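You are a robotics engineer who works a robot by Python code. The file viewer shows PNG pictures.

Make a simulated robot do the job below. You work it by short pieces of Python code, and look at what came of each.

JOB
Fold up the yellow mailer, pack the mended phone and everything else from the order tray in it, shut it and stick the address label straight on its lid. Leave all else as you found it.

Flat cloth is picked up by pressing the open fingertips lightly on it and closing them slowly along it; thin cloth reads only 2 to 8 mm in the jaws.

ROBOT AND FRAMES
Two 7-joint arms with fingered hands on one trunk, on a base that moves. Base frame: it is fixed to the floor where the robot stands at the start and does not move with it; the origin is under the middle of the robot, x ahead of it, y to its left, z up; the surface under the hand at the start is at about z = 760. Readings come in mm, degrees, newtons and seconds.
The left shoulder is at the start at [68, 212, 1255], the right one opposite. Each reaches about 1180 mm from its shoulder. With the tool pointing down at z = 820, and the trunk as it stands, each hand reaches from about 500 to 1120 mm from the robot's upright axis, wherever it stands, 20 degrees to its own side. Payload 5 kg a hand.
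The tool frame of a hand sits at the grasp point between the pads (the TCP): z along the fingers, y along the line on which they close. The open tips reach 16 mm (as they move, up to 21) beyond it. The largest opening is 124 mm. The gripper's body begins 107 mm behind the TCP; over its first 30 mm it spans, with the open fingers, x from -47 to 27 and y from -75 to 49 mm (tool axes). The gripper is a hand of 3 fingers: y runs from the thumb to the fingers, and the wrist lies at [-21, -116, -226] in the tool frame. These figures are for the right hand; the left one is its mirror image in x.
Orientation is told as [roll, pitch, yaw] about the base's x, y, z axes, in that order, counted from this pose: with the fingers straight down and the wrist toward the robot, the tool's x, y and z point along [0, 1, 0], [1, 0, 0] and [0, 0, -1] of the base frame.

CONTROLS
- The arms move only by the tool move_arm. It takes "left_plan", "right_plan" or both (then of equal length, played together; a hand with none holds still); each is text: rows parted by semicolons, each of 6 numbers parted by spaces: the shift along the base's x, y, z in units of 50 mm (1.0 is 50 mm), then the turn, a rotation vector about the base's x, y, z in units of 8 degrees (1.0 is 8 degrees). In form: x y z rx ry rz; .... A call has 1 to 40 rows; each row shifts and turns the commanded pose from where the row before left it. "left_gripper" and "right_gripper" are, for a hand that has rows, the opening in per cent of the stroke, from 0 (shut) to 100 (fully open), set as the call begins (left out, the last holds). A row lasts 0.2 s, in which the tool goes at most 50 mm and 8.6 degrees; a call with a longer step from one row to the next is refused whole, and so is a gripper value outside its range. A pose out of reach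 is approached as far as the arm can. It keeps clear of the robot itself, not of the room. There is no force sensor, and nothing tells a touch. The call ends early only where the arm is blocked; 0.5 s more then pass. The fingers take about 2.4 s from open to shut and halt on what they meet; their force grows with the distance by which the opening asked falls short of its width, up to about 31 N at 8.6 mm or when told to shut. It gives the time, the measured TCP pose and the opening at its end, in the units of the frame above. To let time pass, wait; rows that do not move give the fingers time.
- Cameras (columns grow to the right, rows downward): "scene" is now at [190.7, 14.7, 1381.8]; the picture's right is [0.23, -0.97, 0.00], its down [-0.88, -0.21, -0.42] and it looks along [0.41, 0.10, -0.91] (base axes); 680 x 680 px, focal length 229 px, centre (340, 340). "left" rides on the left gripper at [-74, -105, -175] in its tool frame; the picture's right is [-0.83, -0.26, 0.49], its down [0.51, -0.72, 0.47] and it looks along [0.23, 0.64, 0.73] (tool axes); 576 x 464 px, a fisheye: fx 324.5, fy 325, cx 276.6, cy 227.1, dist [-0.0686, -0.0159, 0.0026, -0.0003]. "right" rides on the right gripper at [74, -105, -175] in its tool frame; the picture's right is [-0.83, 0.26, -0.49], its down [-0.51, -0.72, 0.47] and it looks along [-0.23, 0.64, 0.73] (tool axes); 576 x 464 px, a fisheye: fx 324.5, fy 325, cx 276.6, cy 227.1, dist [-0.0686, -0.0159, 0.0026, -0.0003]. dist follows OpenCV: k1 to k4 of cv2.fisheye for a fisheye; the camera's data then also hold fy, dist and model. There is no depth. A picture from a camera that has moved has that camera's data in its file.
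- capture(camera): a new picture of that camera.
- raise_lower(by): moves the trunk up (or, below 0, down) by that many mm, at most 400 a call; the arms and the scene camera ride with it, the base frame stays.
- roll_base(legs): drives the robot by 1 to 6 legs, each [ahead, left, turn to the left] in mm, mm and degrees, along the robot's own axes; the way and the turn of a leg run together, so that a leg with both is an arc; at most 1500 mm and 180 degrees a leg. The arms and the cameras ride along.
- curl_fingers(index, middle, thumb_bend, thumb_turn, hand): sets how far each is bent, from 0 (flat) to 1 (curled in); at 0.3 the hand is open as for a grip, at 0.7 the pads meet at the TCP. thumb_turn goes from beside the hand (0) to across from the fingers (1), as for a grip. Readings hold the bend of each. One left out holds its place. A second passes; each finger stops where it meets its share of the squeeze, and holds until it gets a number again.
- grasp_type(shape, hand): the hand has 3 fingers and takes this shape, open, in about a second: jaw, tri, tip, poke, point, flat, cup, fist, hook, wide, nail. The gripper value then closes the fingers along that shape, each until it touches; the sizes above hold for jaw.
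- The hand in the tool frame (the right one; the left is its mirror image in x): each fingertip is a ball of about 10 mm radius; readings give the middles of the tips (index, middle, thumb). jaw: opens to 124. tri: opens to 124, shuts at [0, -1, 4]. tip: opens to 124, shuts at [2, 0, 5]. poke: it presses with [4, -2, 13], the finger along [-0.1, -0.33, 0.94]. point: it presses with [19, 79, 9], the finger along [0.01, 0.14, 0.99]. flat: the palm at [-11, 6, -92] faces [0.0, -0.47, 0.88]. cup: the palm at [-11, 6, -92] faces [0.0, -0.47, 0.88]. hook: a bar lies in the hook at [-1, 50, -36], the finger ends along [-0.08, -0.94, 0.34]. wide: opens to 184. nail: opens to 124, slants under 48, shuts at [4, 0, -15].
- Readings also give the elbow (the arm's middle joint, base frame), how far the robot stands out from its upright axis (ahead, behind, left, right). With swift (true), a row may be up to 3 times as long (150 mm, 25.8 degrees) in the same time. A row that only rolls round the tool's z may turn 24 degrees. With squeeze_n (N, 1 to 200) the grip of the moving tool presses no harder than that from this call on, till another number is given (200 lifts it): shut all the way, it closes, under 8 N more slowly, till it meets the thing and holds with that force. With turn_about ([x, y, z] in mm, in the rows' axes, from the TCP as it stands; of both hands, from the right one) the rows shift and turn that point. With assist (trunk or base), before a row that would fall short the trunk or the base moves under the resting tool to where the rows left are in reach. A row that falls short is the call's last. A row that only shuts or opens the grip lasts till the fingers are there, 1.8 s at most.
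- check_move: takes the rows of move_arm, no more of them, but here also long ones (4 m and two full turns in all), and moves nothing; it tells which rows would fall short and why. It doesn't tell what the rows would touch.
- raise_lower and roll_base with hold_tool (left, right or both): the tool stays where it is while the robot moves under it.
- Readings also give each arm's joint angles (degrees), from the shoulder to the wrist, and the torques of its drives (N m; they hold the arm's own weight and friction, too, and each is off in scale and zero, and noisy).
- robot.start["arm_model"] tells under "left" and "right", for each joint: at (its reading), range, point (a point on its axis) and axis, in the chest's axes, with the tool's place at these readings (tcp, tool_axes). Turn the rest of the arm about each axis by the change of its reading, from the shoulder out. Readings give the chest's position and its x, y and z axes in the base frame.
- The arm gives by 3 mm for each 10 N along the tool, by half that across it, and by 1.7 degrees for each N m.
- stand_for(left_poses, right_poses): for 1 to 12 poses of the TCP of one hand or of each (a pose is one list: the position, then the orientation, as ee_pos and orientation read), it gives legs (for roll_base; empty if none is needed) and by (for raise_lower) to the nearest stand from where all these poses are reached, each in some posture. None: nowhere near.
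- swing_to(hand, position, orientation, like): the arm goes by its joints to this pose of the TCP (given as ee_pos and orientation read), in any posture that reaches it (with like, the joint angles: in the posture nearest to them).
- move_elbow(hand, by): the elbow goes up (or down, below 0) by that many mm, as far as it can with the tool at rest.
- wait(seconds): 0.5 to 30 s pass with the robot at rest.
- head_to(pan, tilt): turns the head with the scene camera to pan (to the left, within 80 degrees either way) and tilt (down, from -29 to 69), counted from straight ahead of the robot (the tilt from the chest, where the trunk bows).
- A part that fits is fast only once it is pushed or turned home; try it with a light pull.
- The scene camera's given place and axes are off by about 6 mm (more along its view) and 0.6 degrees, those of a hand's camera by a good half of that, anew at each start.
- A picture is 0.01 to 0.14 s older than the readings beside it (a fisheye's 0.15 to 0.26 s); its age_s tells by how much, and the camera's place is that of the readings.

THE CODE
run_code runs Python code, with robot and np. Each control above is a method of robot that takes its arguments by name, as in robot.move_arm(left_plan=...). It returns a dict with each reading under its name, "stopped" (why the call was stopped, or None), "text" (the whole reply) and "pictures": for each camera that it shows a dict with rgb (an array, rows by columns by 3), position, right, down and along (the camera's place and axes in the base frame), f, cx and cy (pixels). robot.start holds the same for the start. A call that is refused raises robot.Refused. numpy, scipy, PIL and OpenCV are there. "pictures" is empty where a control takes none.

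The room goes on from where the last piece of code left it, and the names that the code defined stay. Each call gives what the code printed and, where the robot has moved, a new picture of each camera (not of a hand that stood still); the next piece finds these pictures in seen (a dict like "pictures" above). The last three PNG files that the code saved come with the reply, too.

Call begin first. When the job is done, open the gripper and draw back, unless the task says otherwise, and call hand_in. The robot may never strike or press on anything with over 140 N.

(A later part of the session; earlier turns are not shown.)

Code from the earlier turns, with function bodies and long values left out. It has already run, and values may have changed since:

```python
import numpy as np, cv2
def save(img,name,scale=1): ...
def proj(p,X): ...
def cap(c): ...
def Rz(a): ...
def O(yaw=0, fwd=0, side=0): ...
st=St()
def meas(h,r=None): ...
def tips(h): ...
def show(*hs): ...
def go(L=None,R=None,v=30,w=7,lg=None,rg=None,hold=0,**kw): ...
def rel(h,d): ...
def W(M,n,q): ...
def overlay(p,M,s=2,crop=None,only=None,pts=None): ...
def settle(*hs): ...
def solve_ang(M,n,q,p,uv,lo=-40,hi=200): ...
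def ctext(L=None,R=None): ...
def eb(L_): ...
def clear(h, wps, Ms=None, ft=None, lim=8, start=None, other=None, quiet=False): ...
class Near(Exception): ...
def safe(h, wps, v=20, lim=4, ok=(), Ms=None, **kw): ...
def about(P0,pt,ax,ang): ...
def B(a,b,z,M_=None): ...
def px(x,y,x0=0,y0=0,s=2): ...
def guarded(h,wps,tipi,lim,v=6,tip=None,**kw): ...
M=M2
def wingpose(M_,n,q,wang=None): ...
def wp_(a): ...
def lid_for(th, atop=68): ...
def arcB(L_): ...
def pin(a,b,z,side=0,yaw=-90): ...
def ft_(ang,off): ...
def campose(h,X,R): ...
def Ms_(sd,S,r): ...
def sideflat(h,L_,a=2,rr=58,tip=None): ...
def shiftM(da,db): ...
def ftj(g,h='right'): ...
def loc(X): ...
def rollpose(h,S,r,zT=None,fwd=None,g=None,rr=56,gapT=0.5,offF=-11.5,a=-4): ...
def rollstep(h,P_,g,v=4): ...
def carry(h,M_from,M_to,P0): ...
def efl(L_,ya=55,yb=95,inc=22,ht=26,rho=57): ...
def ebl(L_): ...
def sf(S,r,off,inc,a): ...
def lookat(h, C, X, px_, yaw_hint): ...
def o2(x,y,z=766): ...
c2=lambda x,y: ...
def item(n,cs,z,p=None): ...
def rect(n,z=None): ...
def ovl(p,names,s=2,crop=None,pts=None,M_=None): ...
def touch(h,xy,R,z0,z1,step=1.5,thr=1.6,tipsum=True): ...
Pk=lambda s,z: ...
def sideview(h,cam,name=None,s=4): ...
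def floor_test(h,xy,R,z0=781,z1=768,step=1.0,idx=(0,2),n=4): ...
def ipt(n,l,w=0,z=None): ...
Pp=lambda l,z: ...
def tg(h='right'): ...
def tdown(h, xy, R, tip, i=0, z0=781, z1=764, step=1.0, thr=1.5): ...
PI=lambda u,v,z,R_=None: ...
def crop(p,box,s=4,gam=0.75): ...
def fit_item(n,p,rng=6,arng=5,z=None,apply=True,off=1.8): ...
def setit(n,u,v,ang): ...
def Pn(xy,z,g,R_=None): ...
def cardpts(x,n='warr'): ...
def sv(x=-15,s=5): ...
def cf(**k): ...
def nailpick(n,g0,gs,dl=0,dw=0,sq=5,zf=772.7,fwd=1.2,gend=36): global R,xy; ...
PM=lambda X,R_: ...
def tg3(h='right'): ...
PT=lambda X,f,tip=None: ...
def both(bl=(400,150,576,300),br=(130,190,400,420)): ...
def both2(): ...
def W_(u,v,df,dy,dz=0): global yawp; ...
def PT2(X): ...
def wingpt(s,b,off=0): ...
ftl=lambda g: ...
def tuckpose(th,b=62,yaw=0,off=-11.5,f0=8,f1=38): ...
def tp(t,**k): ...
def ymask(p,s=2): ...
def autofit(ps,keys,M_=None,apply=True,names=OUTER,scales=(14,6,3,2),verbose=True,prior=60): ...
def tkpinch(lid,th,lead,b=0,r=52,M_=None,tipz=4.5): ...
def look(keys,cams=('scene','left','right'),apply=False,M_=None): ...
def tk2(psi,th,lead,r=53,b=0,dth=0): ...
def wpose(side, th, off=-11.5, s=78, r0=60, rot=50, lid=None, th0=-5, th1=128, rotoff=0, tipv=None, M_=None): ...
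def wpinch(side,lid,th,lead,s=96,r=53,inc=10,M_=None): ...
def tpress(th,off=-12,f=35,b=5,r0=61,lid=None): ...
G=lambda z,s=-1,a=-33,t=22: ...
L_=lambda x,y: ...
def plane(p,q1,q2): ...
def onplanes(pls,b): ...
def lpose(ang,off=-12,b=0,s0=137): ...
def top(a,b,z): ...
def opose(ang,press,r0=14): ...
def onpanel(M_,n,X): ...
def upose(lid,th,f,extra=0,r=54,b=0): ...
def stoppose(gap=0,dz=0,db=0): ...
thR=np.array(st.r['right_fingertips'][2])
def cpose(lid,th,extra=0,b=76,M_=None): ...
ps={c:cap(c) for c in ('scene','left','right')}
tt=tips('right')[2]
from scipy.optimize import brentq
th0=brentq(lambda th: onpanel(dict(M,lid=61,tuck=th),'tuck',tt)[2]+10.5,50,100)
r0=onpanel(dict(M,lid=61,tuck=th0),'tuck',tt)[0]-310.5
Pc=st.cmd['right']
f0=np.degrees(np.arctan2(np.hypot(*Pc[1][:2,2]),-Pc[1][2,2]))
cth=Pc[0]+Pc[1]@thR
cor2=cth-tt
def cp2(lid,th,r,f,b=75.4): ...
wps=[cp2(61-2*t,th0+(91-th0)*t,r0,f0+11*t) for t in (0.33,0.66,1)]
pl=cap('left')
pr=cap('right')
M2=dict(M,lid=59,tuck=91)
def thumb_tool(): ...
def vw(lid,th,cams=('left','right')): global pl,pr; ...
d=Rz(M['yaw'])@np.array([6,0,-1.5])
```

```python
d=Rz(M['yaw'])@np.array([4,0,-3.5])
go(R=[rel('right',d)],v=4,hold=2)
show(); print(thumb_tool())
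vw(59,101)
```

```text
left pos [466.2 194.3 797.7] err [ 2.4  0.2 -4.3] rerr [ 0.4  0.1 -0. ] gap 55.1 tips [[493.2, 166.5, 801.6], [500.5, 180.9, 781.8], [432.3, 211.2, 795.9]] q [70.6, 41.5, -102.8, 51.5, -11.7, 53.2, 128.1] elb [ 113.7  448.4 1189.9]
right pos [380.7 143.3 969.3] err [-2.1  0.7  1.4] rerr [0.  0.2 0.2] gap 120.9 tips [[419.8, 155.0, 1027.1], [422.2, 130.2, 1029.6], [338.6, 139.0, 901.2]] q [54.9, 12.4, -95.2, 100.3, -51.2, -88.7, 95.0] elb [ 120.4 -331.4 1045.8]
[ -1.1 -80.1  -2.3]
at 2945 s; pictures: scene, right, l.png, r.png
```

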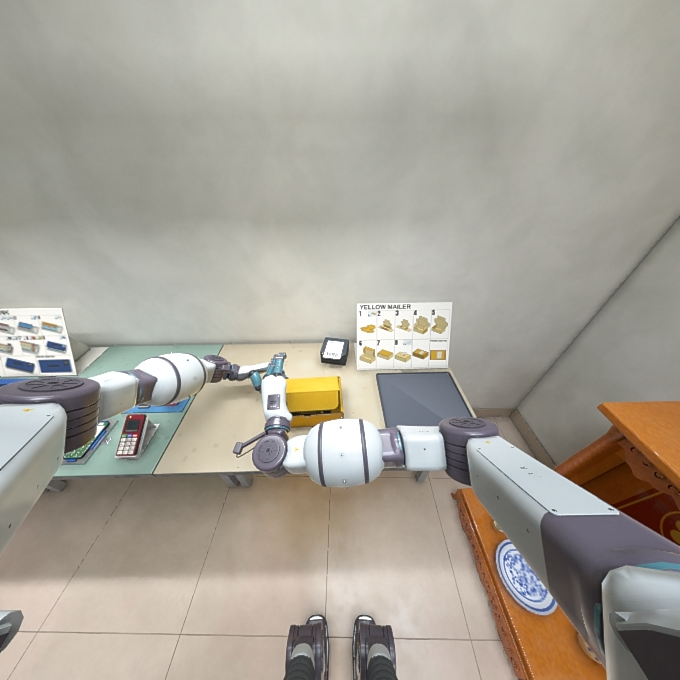

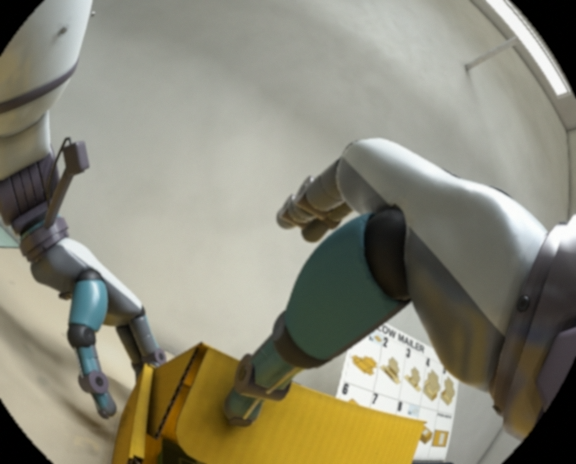

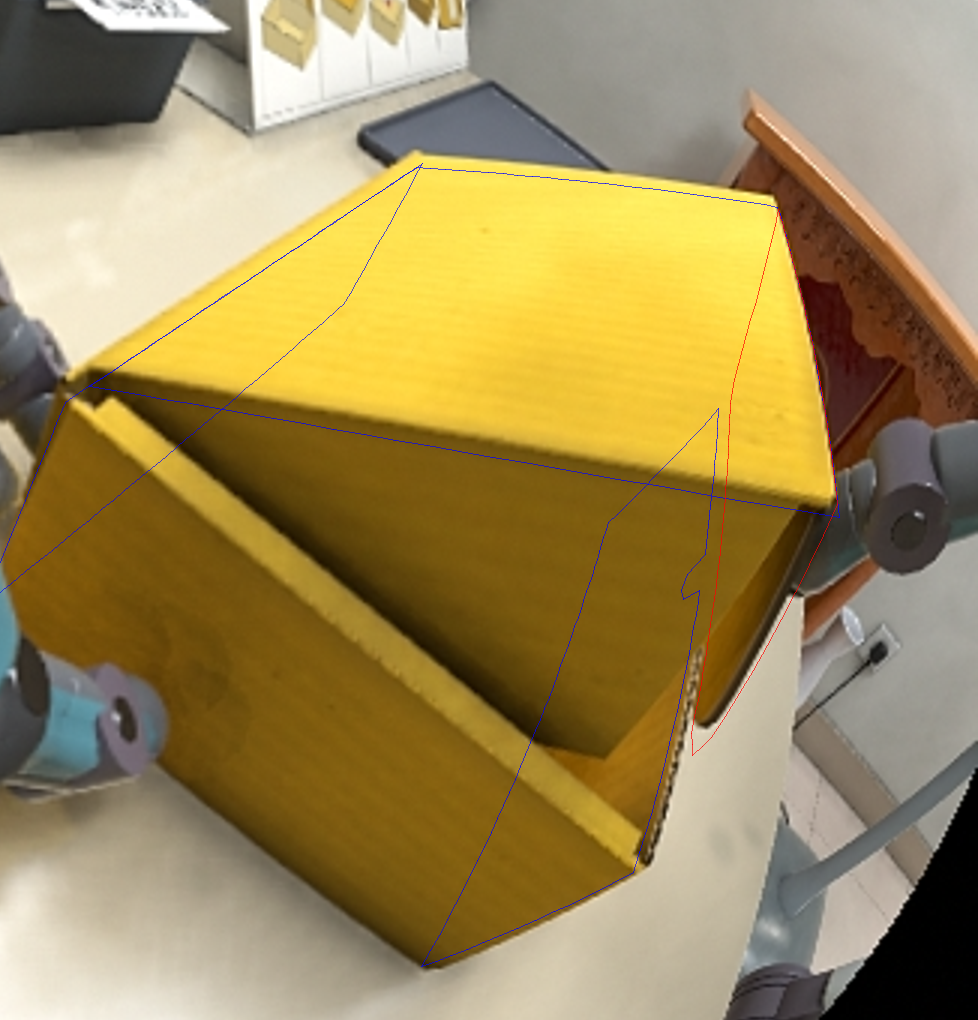

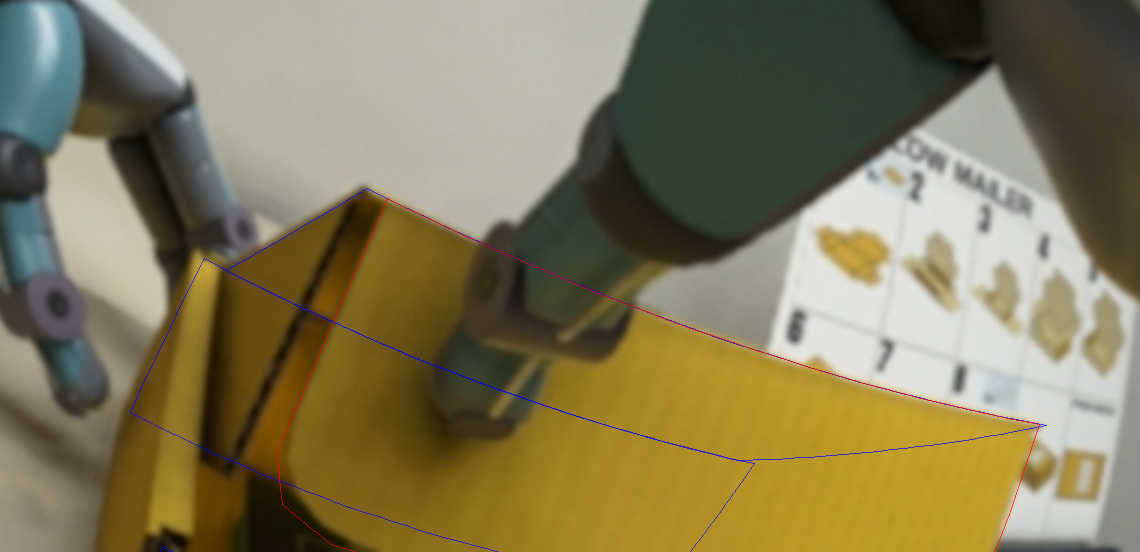

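```python
def TX(lid,th,r=25): return W(dict(M,lid=lid,tuck=th),'tuck',(310.5+r,75.4,-10.5))
print(loc(pl['position']) if 'position' in pl else pl.keys())
d=TX(62.5,105.5)-TX(59,101); print(d)
go(R=[rel('right',d)],v=5,hold=2)
show(); print(thumb_tool())
vw(62.5,105.5)
save(crop(pl,(430,240,560,410),6),'l2.png',1)
```

```text
[ 25.2 257.1 210.7]
[ -2.   -0.1 -10.5]
left pos [466.5 194.3 798.1] err [ 2.7  0.2 -3.9] rerr [ 0.4  0.  -0. ] gap 54.2 tips [[494.1, 166.5, 800.6], [500.8, 180.9, 782.3], [432.6, 211.2, 796.2]] q [70.8, 41.6, -102.7, 51.7, -11.7, 53.1, 128.1] elb [ 112.   451.8 1195. ]
right pos [379.1 141.5 957.9] err [-1.7 -1.   0.5] rerr [0.  0.2 0.2] gap 120.9 tips [[418.2, 153.2, 1015.7], [420.6, 128.4, 1018.2], [337.0, 137.2, 889.8]] q [54.8, 12.2, -96.2, 99.4, -51.5, -89.0, 96.1] elb [ 117.3 -331.3 1042.3]
[ -1.1 -80.1  -2.3]
at 2946 s; pictures: scene, right, l.png, r.png, l2.png
```

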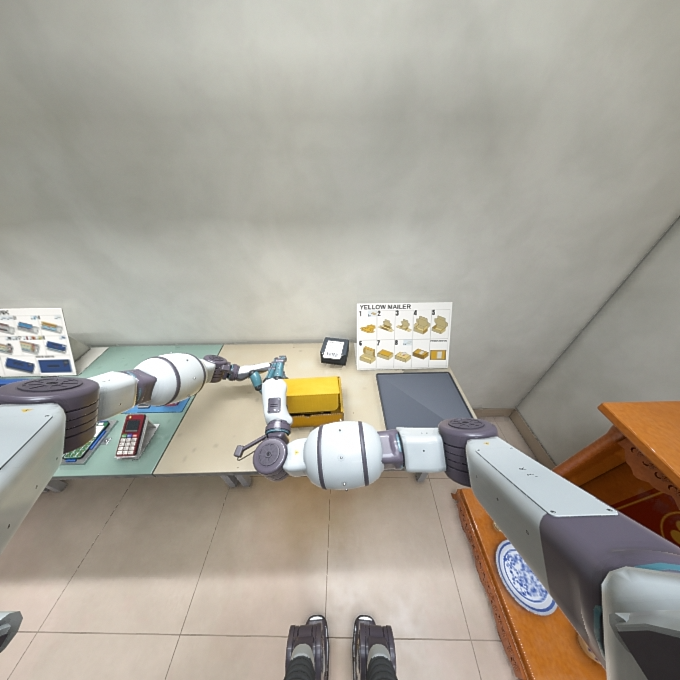

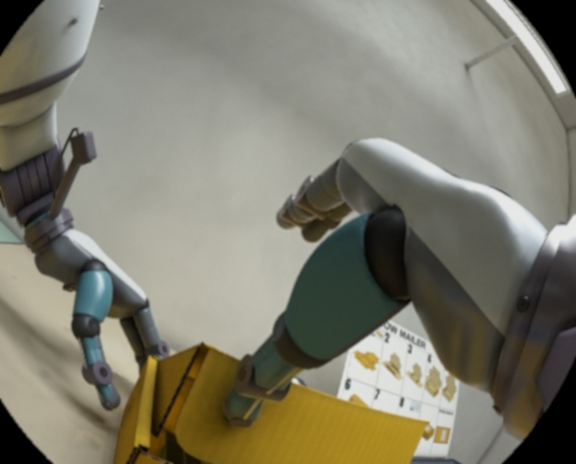

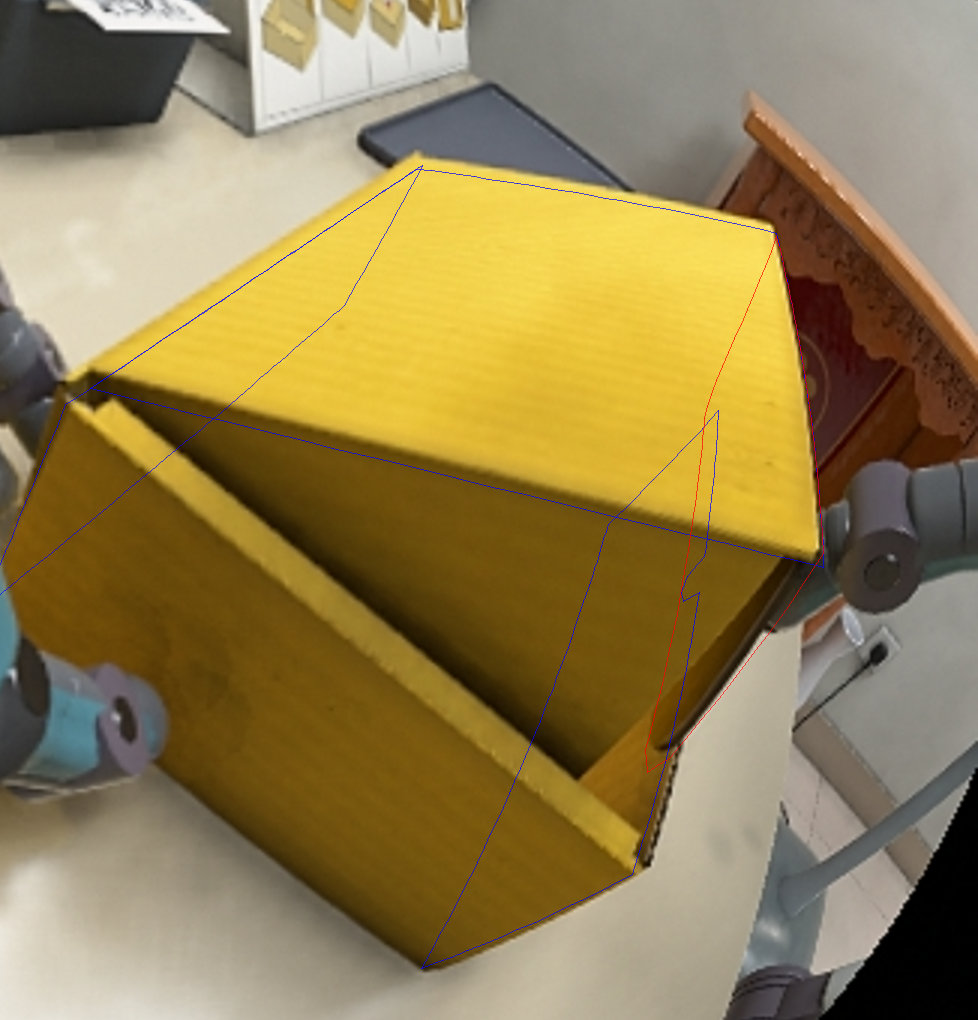

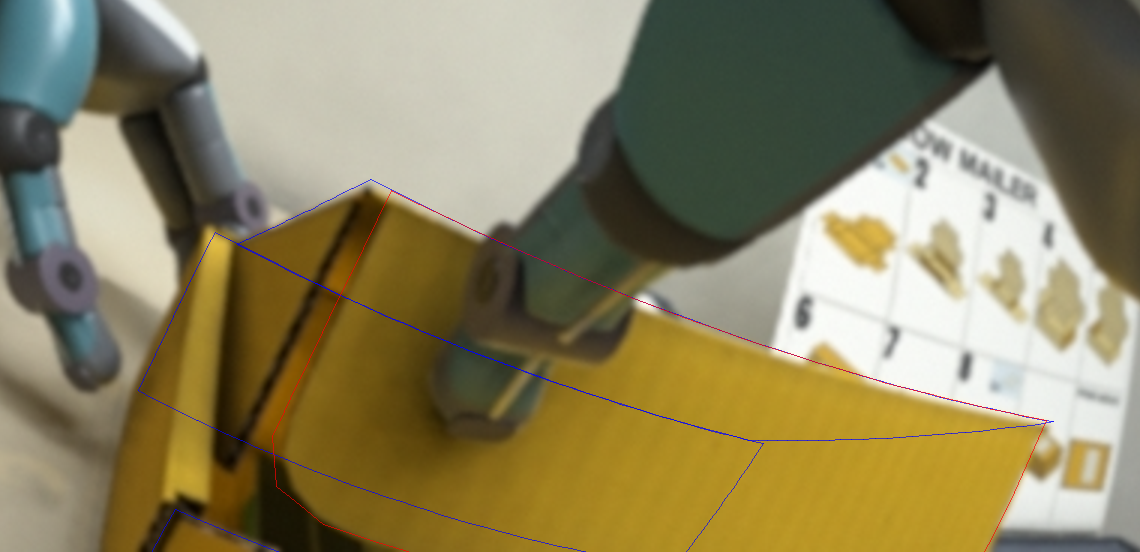

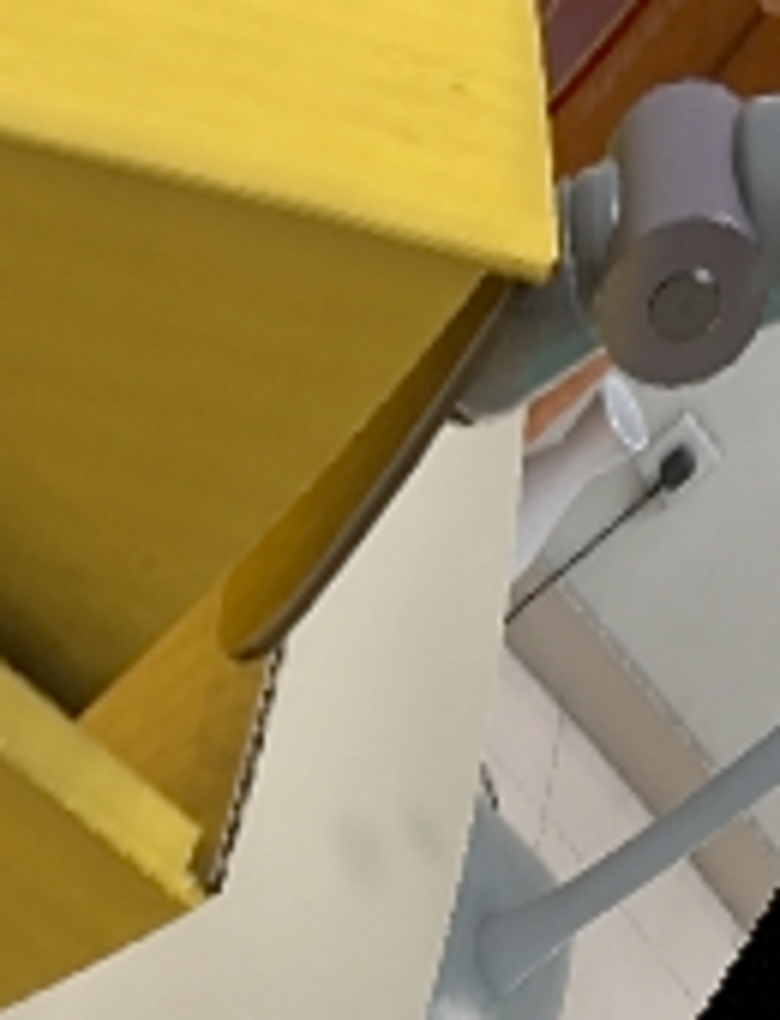

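```python
P0=st.cmd['right']; X0=TX(62.5,105.5)
wps=[(P0[0]+TX(l,t)-X0,P0[1]) for l,t in [(64.5,105.3),(66.5,104.7),(68.5,103.8),(70.5,102.5),(72,101.5)]]
go(R=wps,v=5,hold=2)
show(); print(thumb_tool())
vw(72,101.5)
save(crop(pl,(430,240,560,410),6),'l2.png',1)
```

```text
left pos [466.9 194.3 798.1] err [ 3.1  0.2 -3.9] rerr [ 0.3  0.1 -0. ] gap 54.3 tips [[493.8, 166.8, 800.8], [501.2, 180.8, 782.3], [433.0, 211.2, 796.2]] q [70.8, 41.6, -102.7, 51.7, -11.7, 53.1, 128.2] elb [ 112.   451.8 1195. ]
right pos [370.5 141.8 932.7] err [-1.7 -0.1  0. ] rerr [ 0.  -0.1  0.1] gap 120.9 tips [[409.4, 153.5, 990.7], [411.7, 128.6, 993.2], [329.5, 138.0, 863.9]] q [53.0, 12.0, -96.9, 97.4, -53.7, -88.8, 97.9] elb [ 107.4 -330.  1034.9]
[ -0.6 -80.2  -1.4]
at 2948 s; pictures: scene, right, l.png, r.png, l2.png
```

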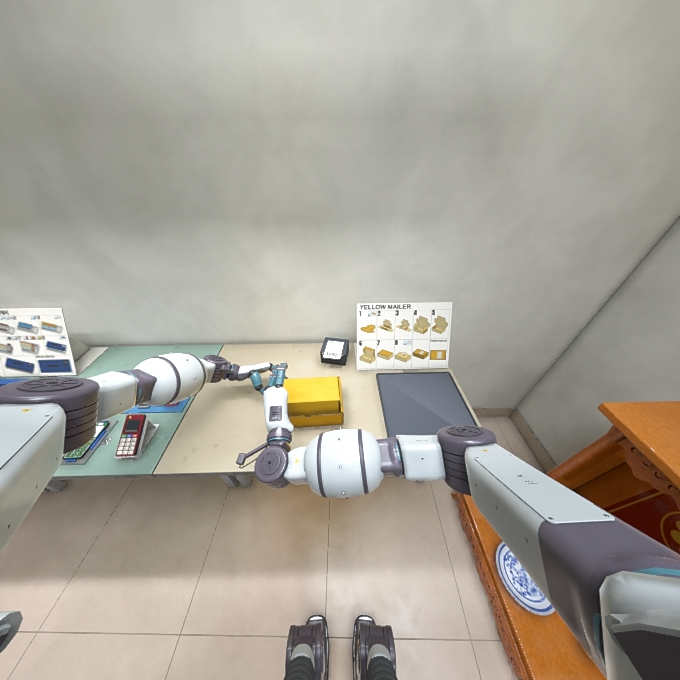

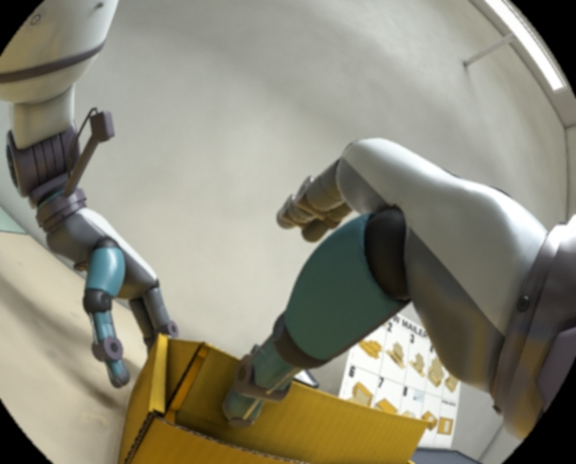

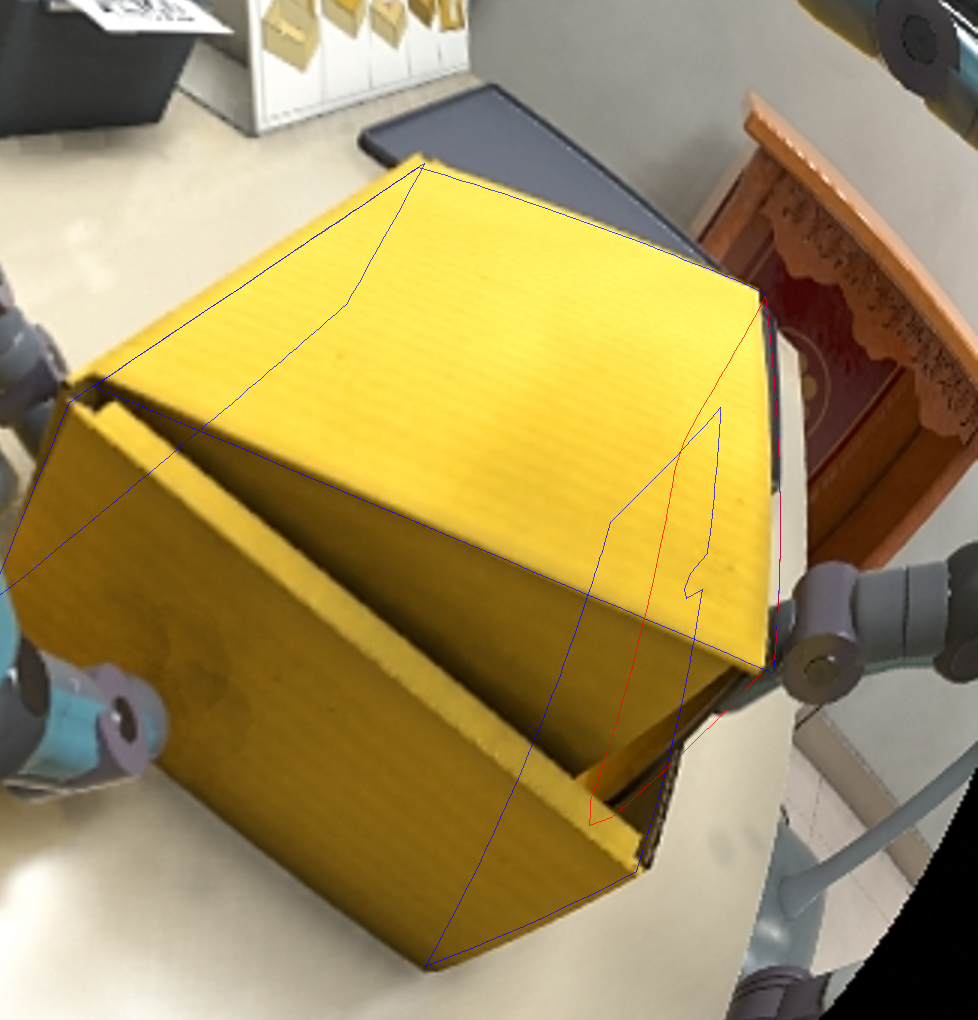

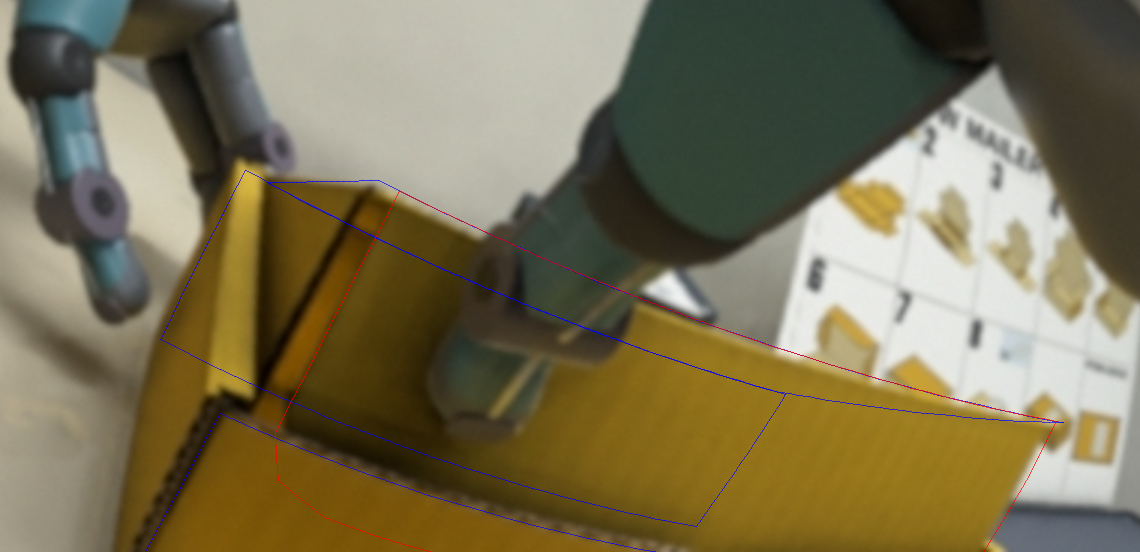

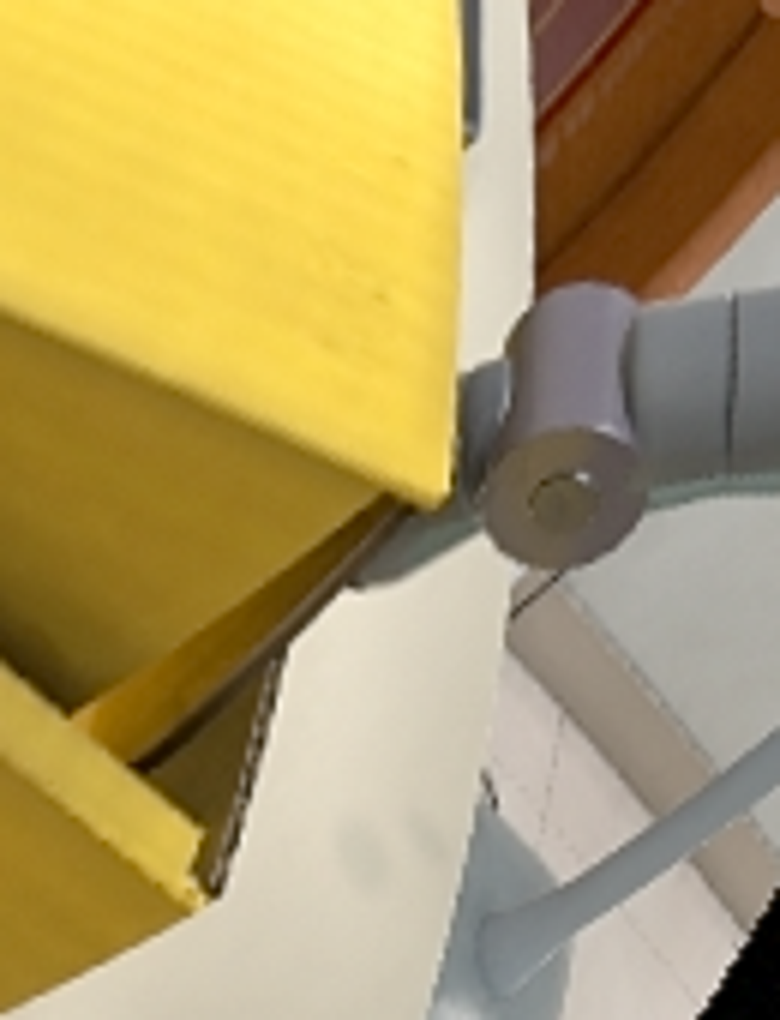

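```python
P0=st.cmd['right']; Rm=Rz(M['yaw'])
wps=[(P0[0]+Rm@np.array(d),P0[1]) for d in [(-1.8,0,-4),(-3.6,0,-8),(-8,0,-8.5),(-14,0,-8),(-22,0,-5),(-35,0,2)]]
go(R=wps,v=4,hold=3)
show(); print(thumb_tool())
vw(72,96)
save(crop(pl,(430,240,560,410),6),'l2.png',1)
```

```text
left pos [466.1 194.4 797.6] err [ 2.3  0.2 -4.4] rerr [ 0.2 -0.  -0.2] gap 54.6 tips [[492.4, 168.2, 800.9], [500.4, 180.8, 781.8], [432.3, 211.4, 795.7]] q [70.7, 41.6, -102.8, 51.7, -11.7, 53.3, 128.0] elb [ 111.2  448.8 1192.8]
right pos [338.9 140.  935.1] err [1.6 0.3 0.4] rerr [ 0.  -0.5  0.2] gap 118.8 tips [[377.3, 151.8, 993.4], [379.7, 126.9, 995.9], [304.8, 137.1, 870.3]] q [51.9, 12.4, -98.8, 100.4, -55.7, -92.0, 96.7] elb [ 102.1 -331.7 1030.5]
[ -0.2 -73.3   2.1]
at 2952 s; pictures: scene, right, l.png, r.png, l2.png
```

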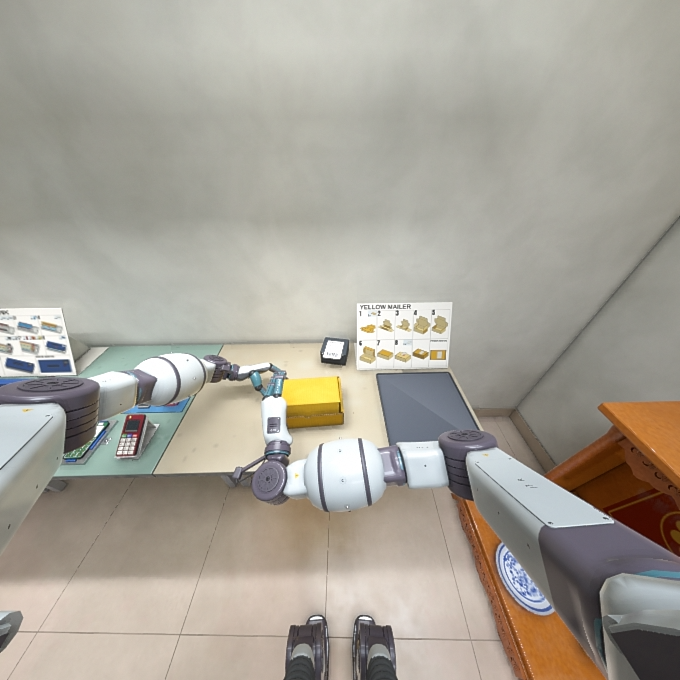

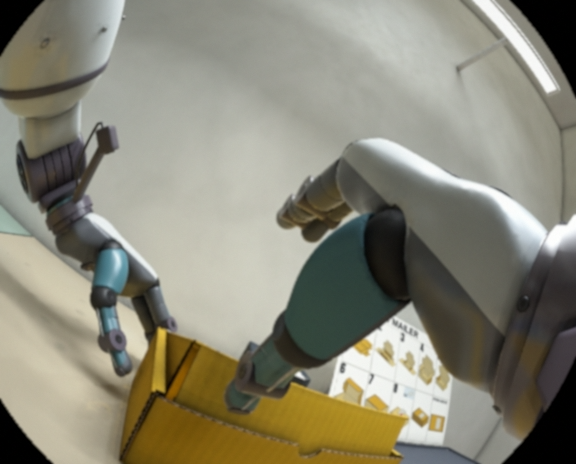

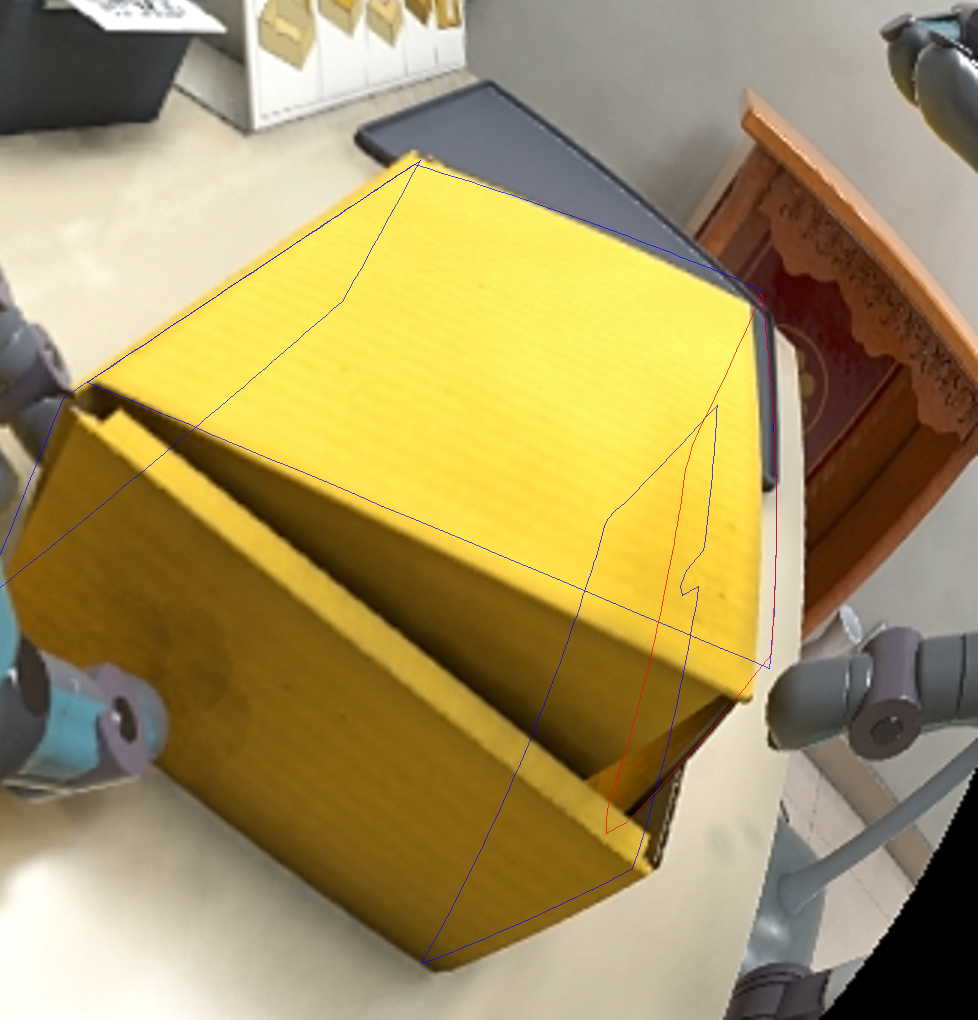

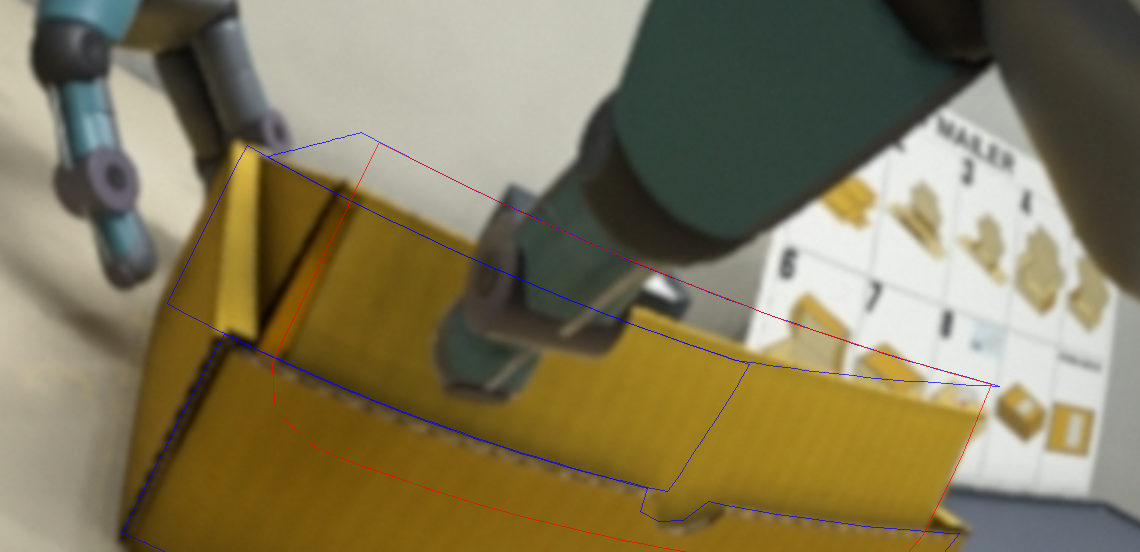

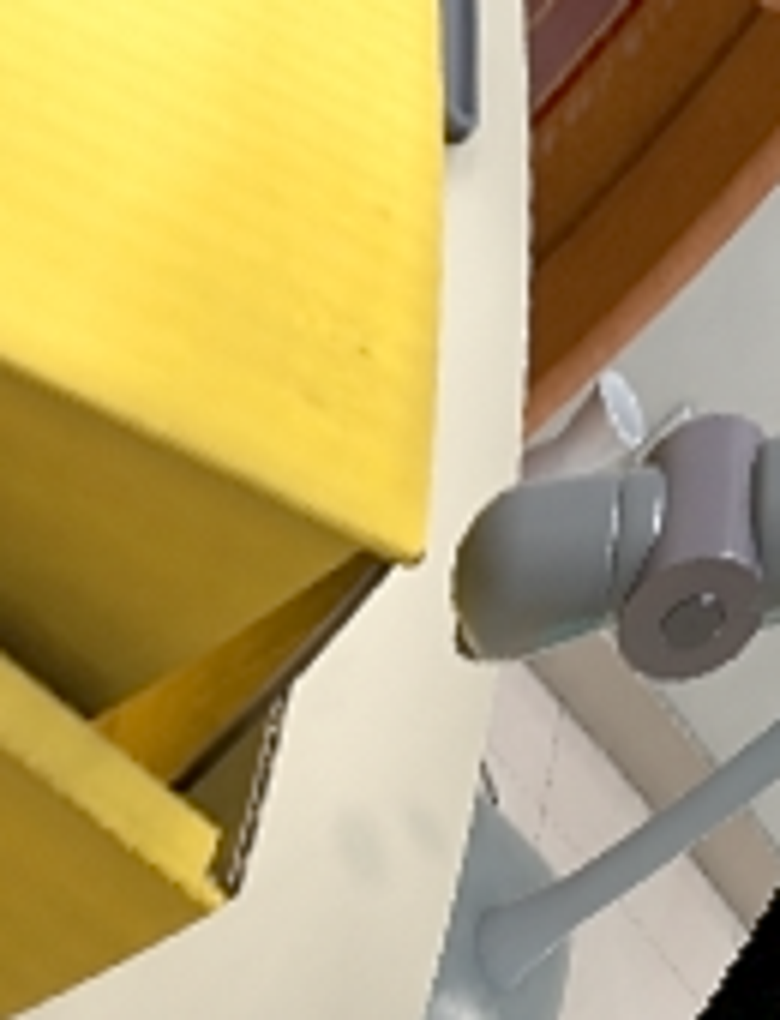

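```python
M['lid']=75; M['tuck']=95
R=O(M['yaw'],10)
P0=st.cmd['right']
w1=(P0[0]+Rm@np.array([-10,0,50]),P0[1])
wps=[w1,top(-55,40,965),top(-45,0,930),top(-44,0,900)]
print(ctext(R=wps))
print(clear('right',wps,ft=ftj(100)))
```

```text
every row is in reach
None
right near: {}
{}
at 2952 s; pictures: scene
```

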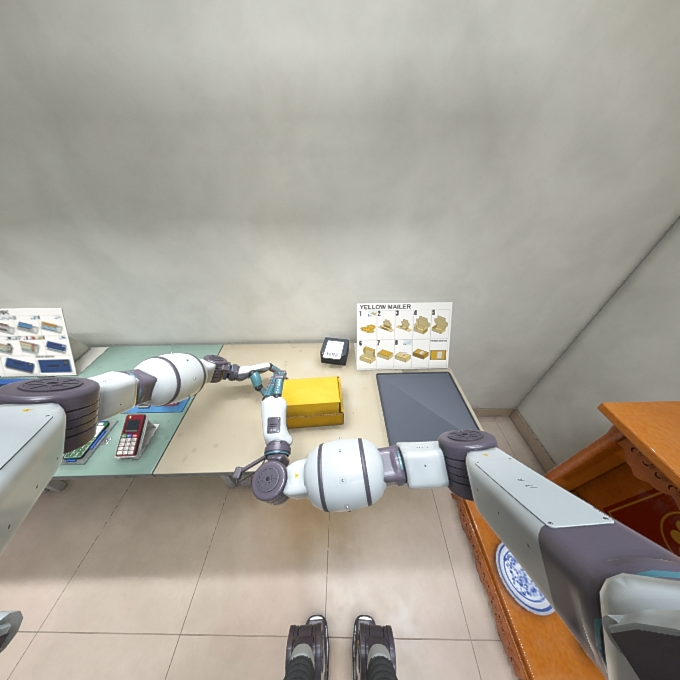

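```python
go(R=wps,v=20,w=5)
show('right')
go(R=[top(-46,0,885),top(-48.5,0,870),top(-50,0,858)],v=4,hold=2)
show('right')
vw(88,92,cams=('left',))
```

```text
right pos [292.4  62.1 893.5] err [-0.5 -1.2  1.1] rerr [ 0.1 -0.3  0. ] gap 118.8 tips [[361.5, 75.4, 900.8], [365.4, 50.6, 901.7], [220.9, 57.2, 878.3]] q [47.5, 20.6, -76.7, 116.2, -2.3, -91.5, 74.7] elb [  73.4 -399.9 1022.4]
right pos [288.8  61.9 851. ] err [ 1.8 -1.   0.6] rerr [ 0.1 -0.5  0.1] gap 117.5 tips [[357.9, 75.3, 860.7], [360.5, 49.9, 858.9], [217.3, 56.9, 835.6]] q [45.9, 21.2, -79.1, 113.4, -5.1, -87.9, 77.1] elb [  59.6 -406.2 1017.7]
at 2959 s; pictures: scene, right, l.png
```

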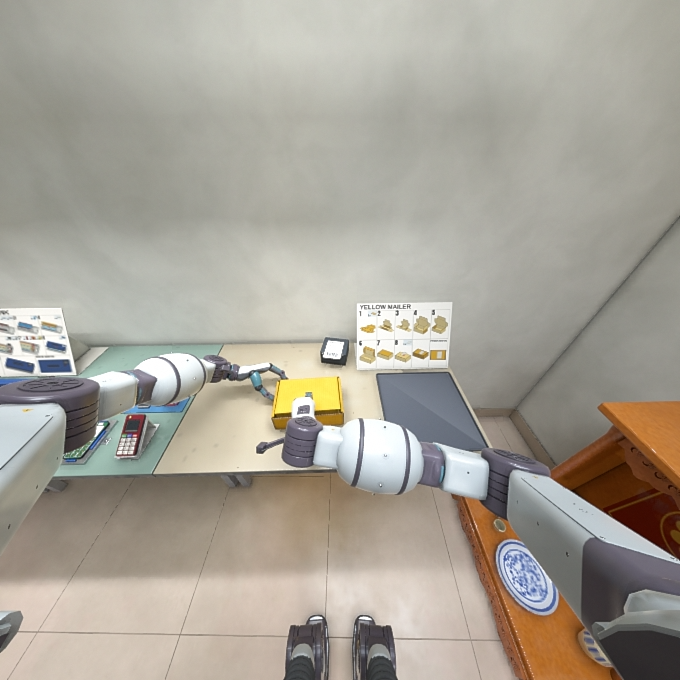

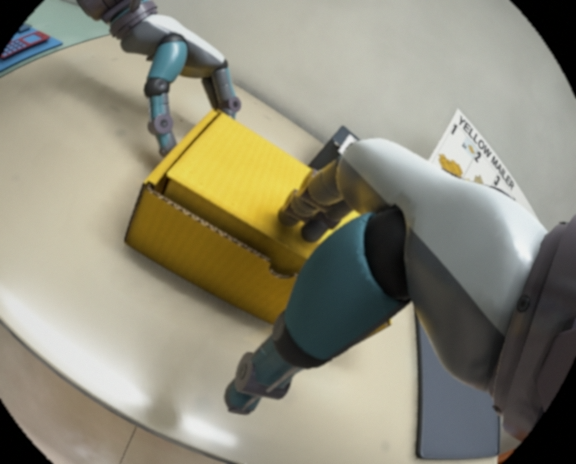

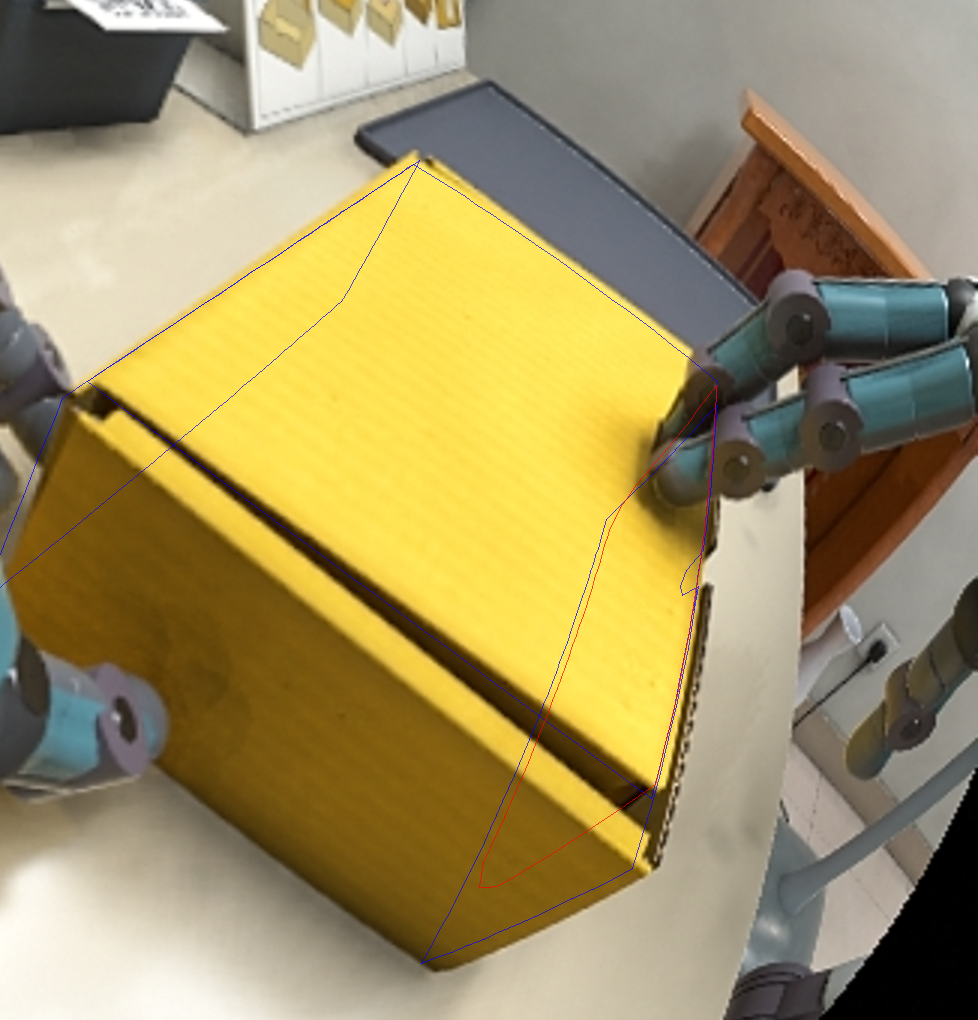

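```python
go(R=[top(-50,0,850),top(-50,0,843)],v=2,hold=5)
show('right')
p1=cap('left'); save(crop(p1,(250,100,576,440),3),'l1.png',1)
go(R=[top(-50,0,852),top(-50,0,880)],v=3,hold=5)
show('right')
p2=cap('left'); save(crop(p2,(250,100,576,440),3),'l2.png',1)
```

```text
right pos [287.   62.  837.2] err [ 0.1 -0.8  1.8] rerr [ 0.1 -1.  -0.1] gap 117.1 tips [[356.2, 75.2, 847.5], [359.3, 51.0, 847.3], [215.6, 57.3, 821.2]] q [45.0, 21.1, -79.6, 112.1, -6.9, -86.6, 77.7] elb [  52.1 -404.9 1010.2]
right pos [287.1  63.1 871.5] err [ 0.1  0.2 -0.9] rerr [ 0.1 -0.3  0.2] gap 117.1 tips [[356.2, 76.6, 881.0], [359.4, 53.0, 880.1], [215.5, 58.0, 856.3]] q [46.6, 20.9, -78.0, 115.1, -3.8, -90.0, 76.0] elb [  63.9 -402.3 1019.5]
at 2969 s; pictures: scene, right, l1.png, l2.png
```

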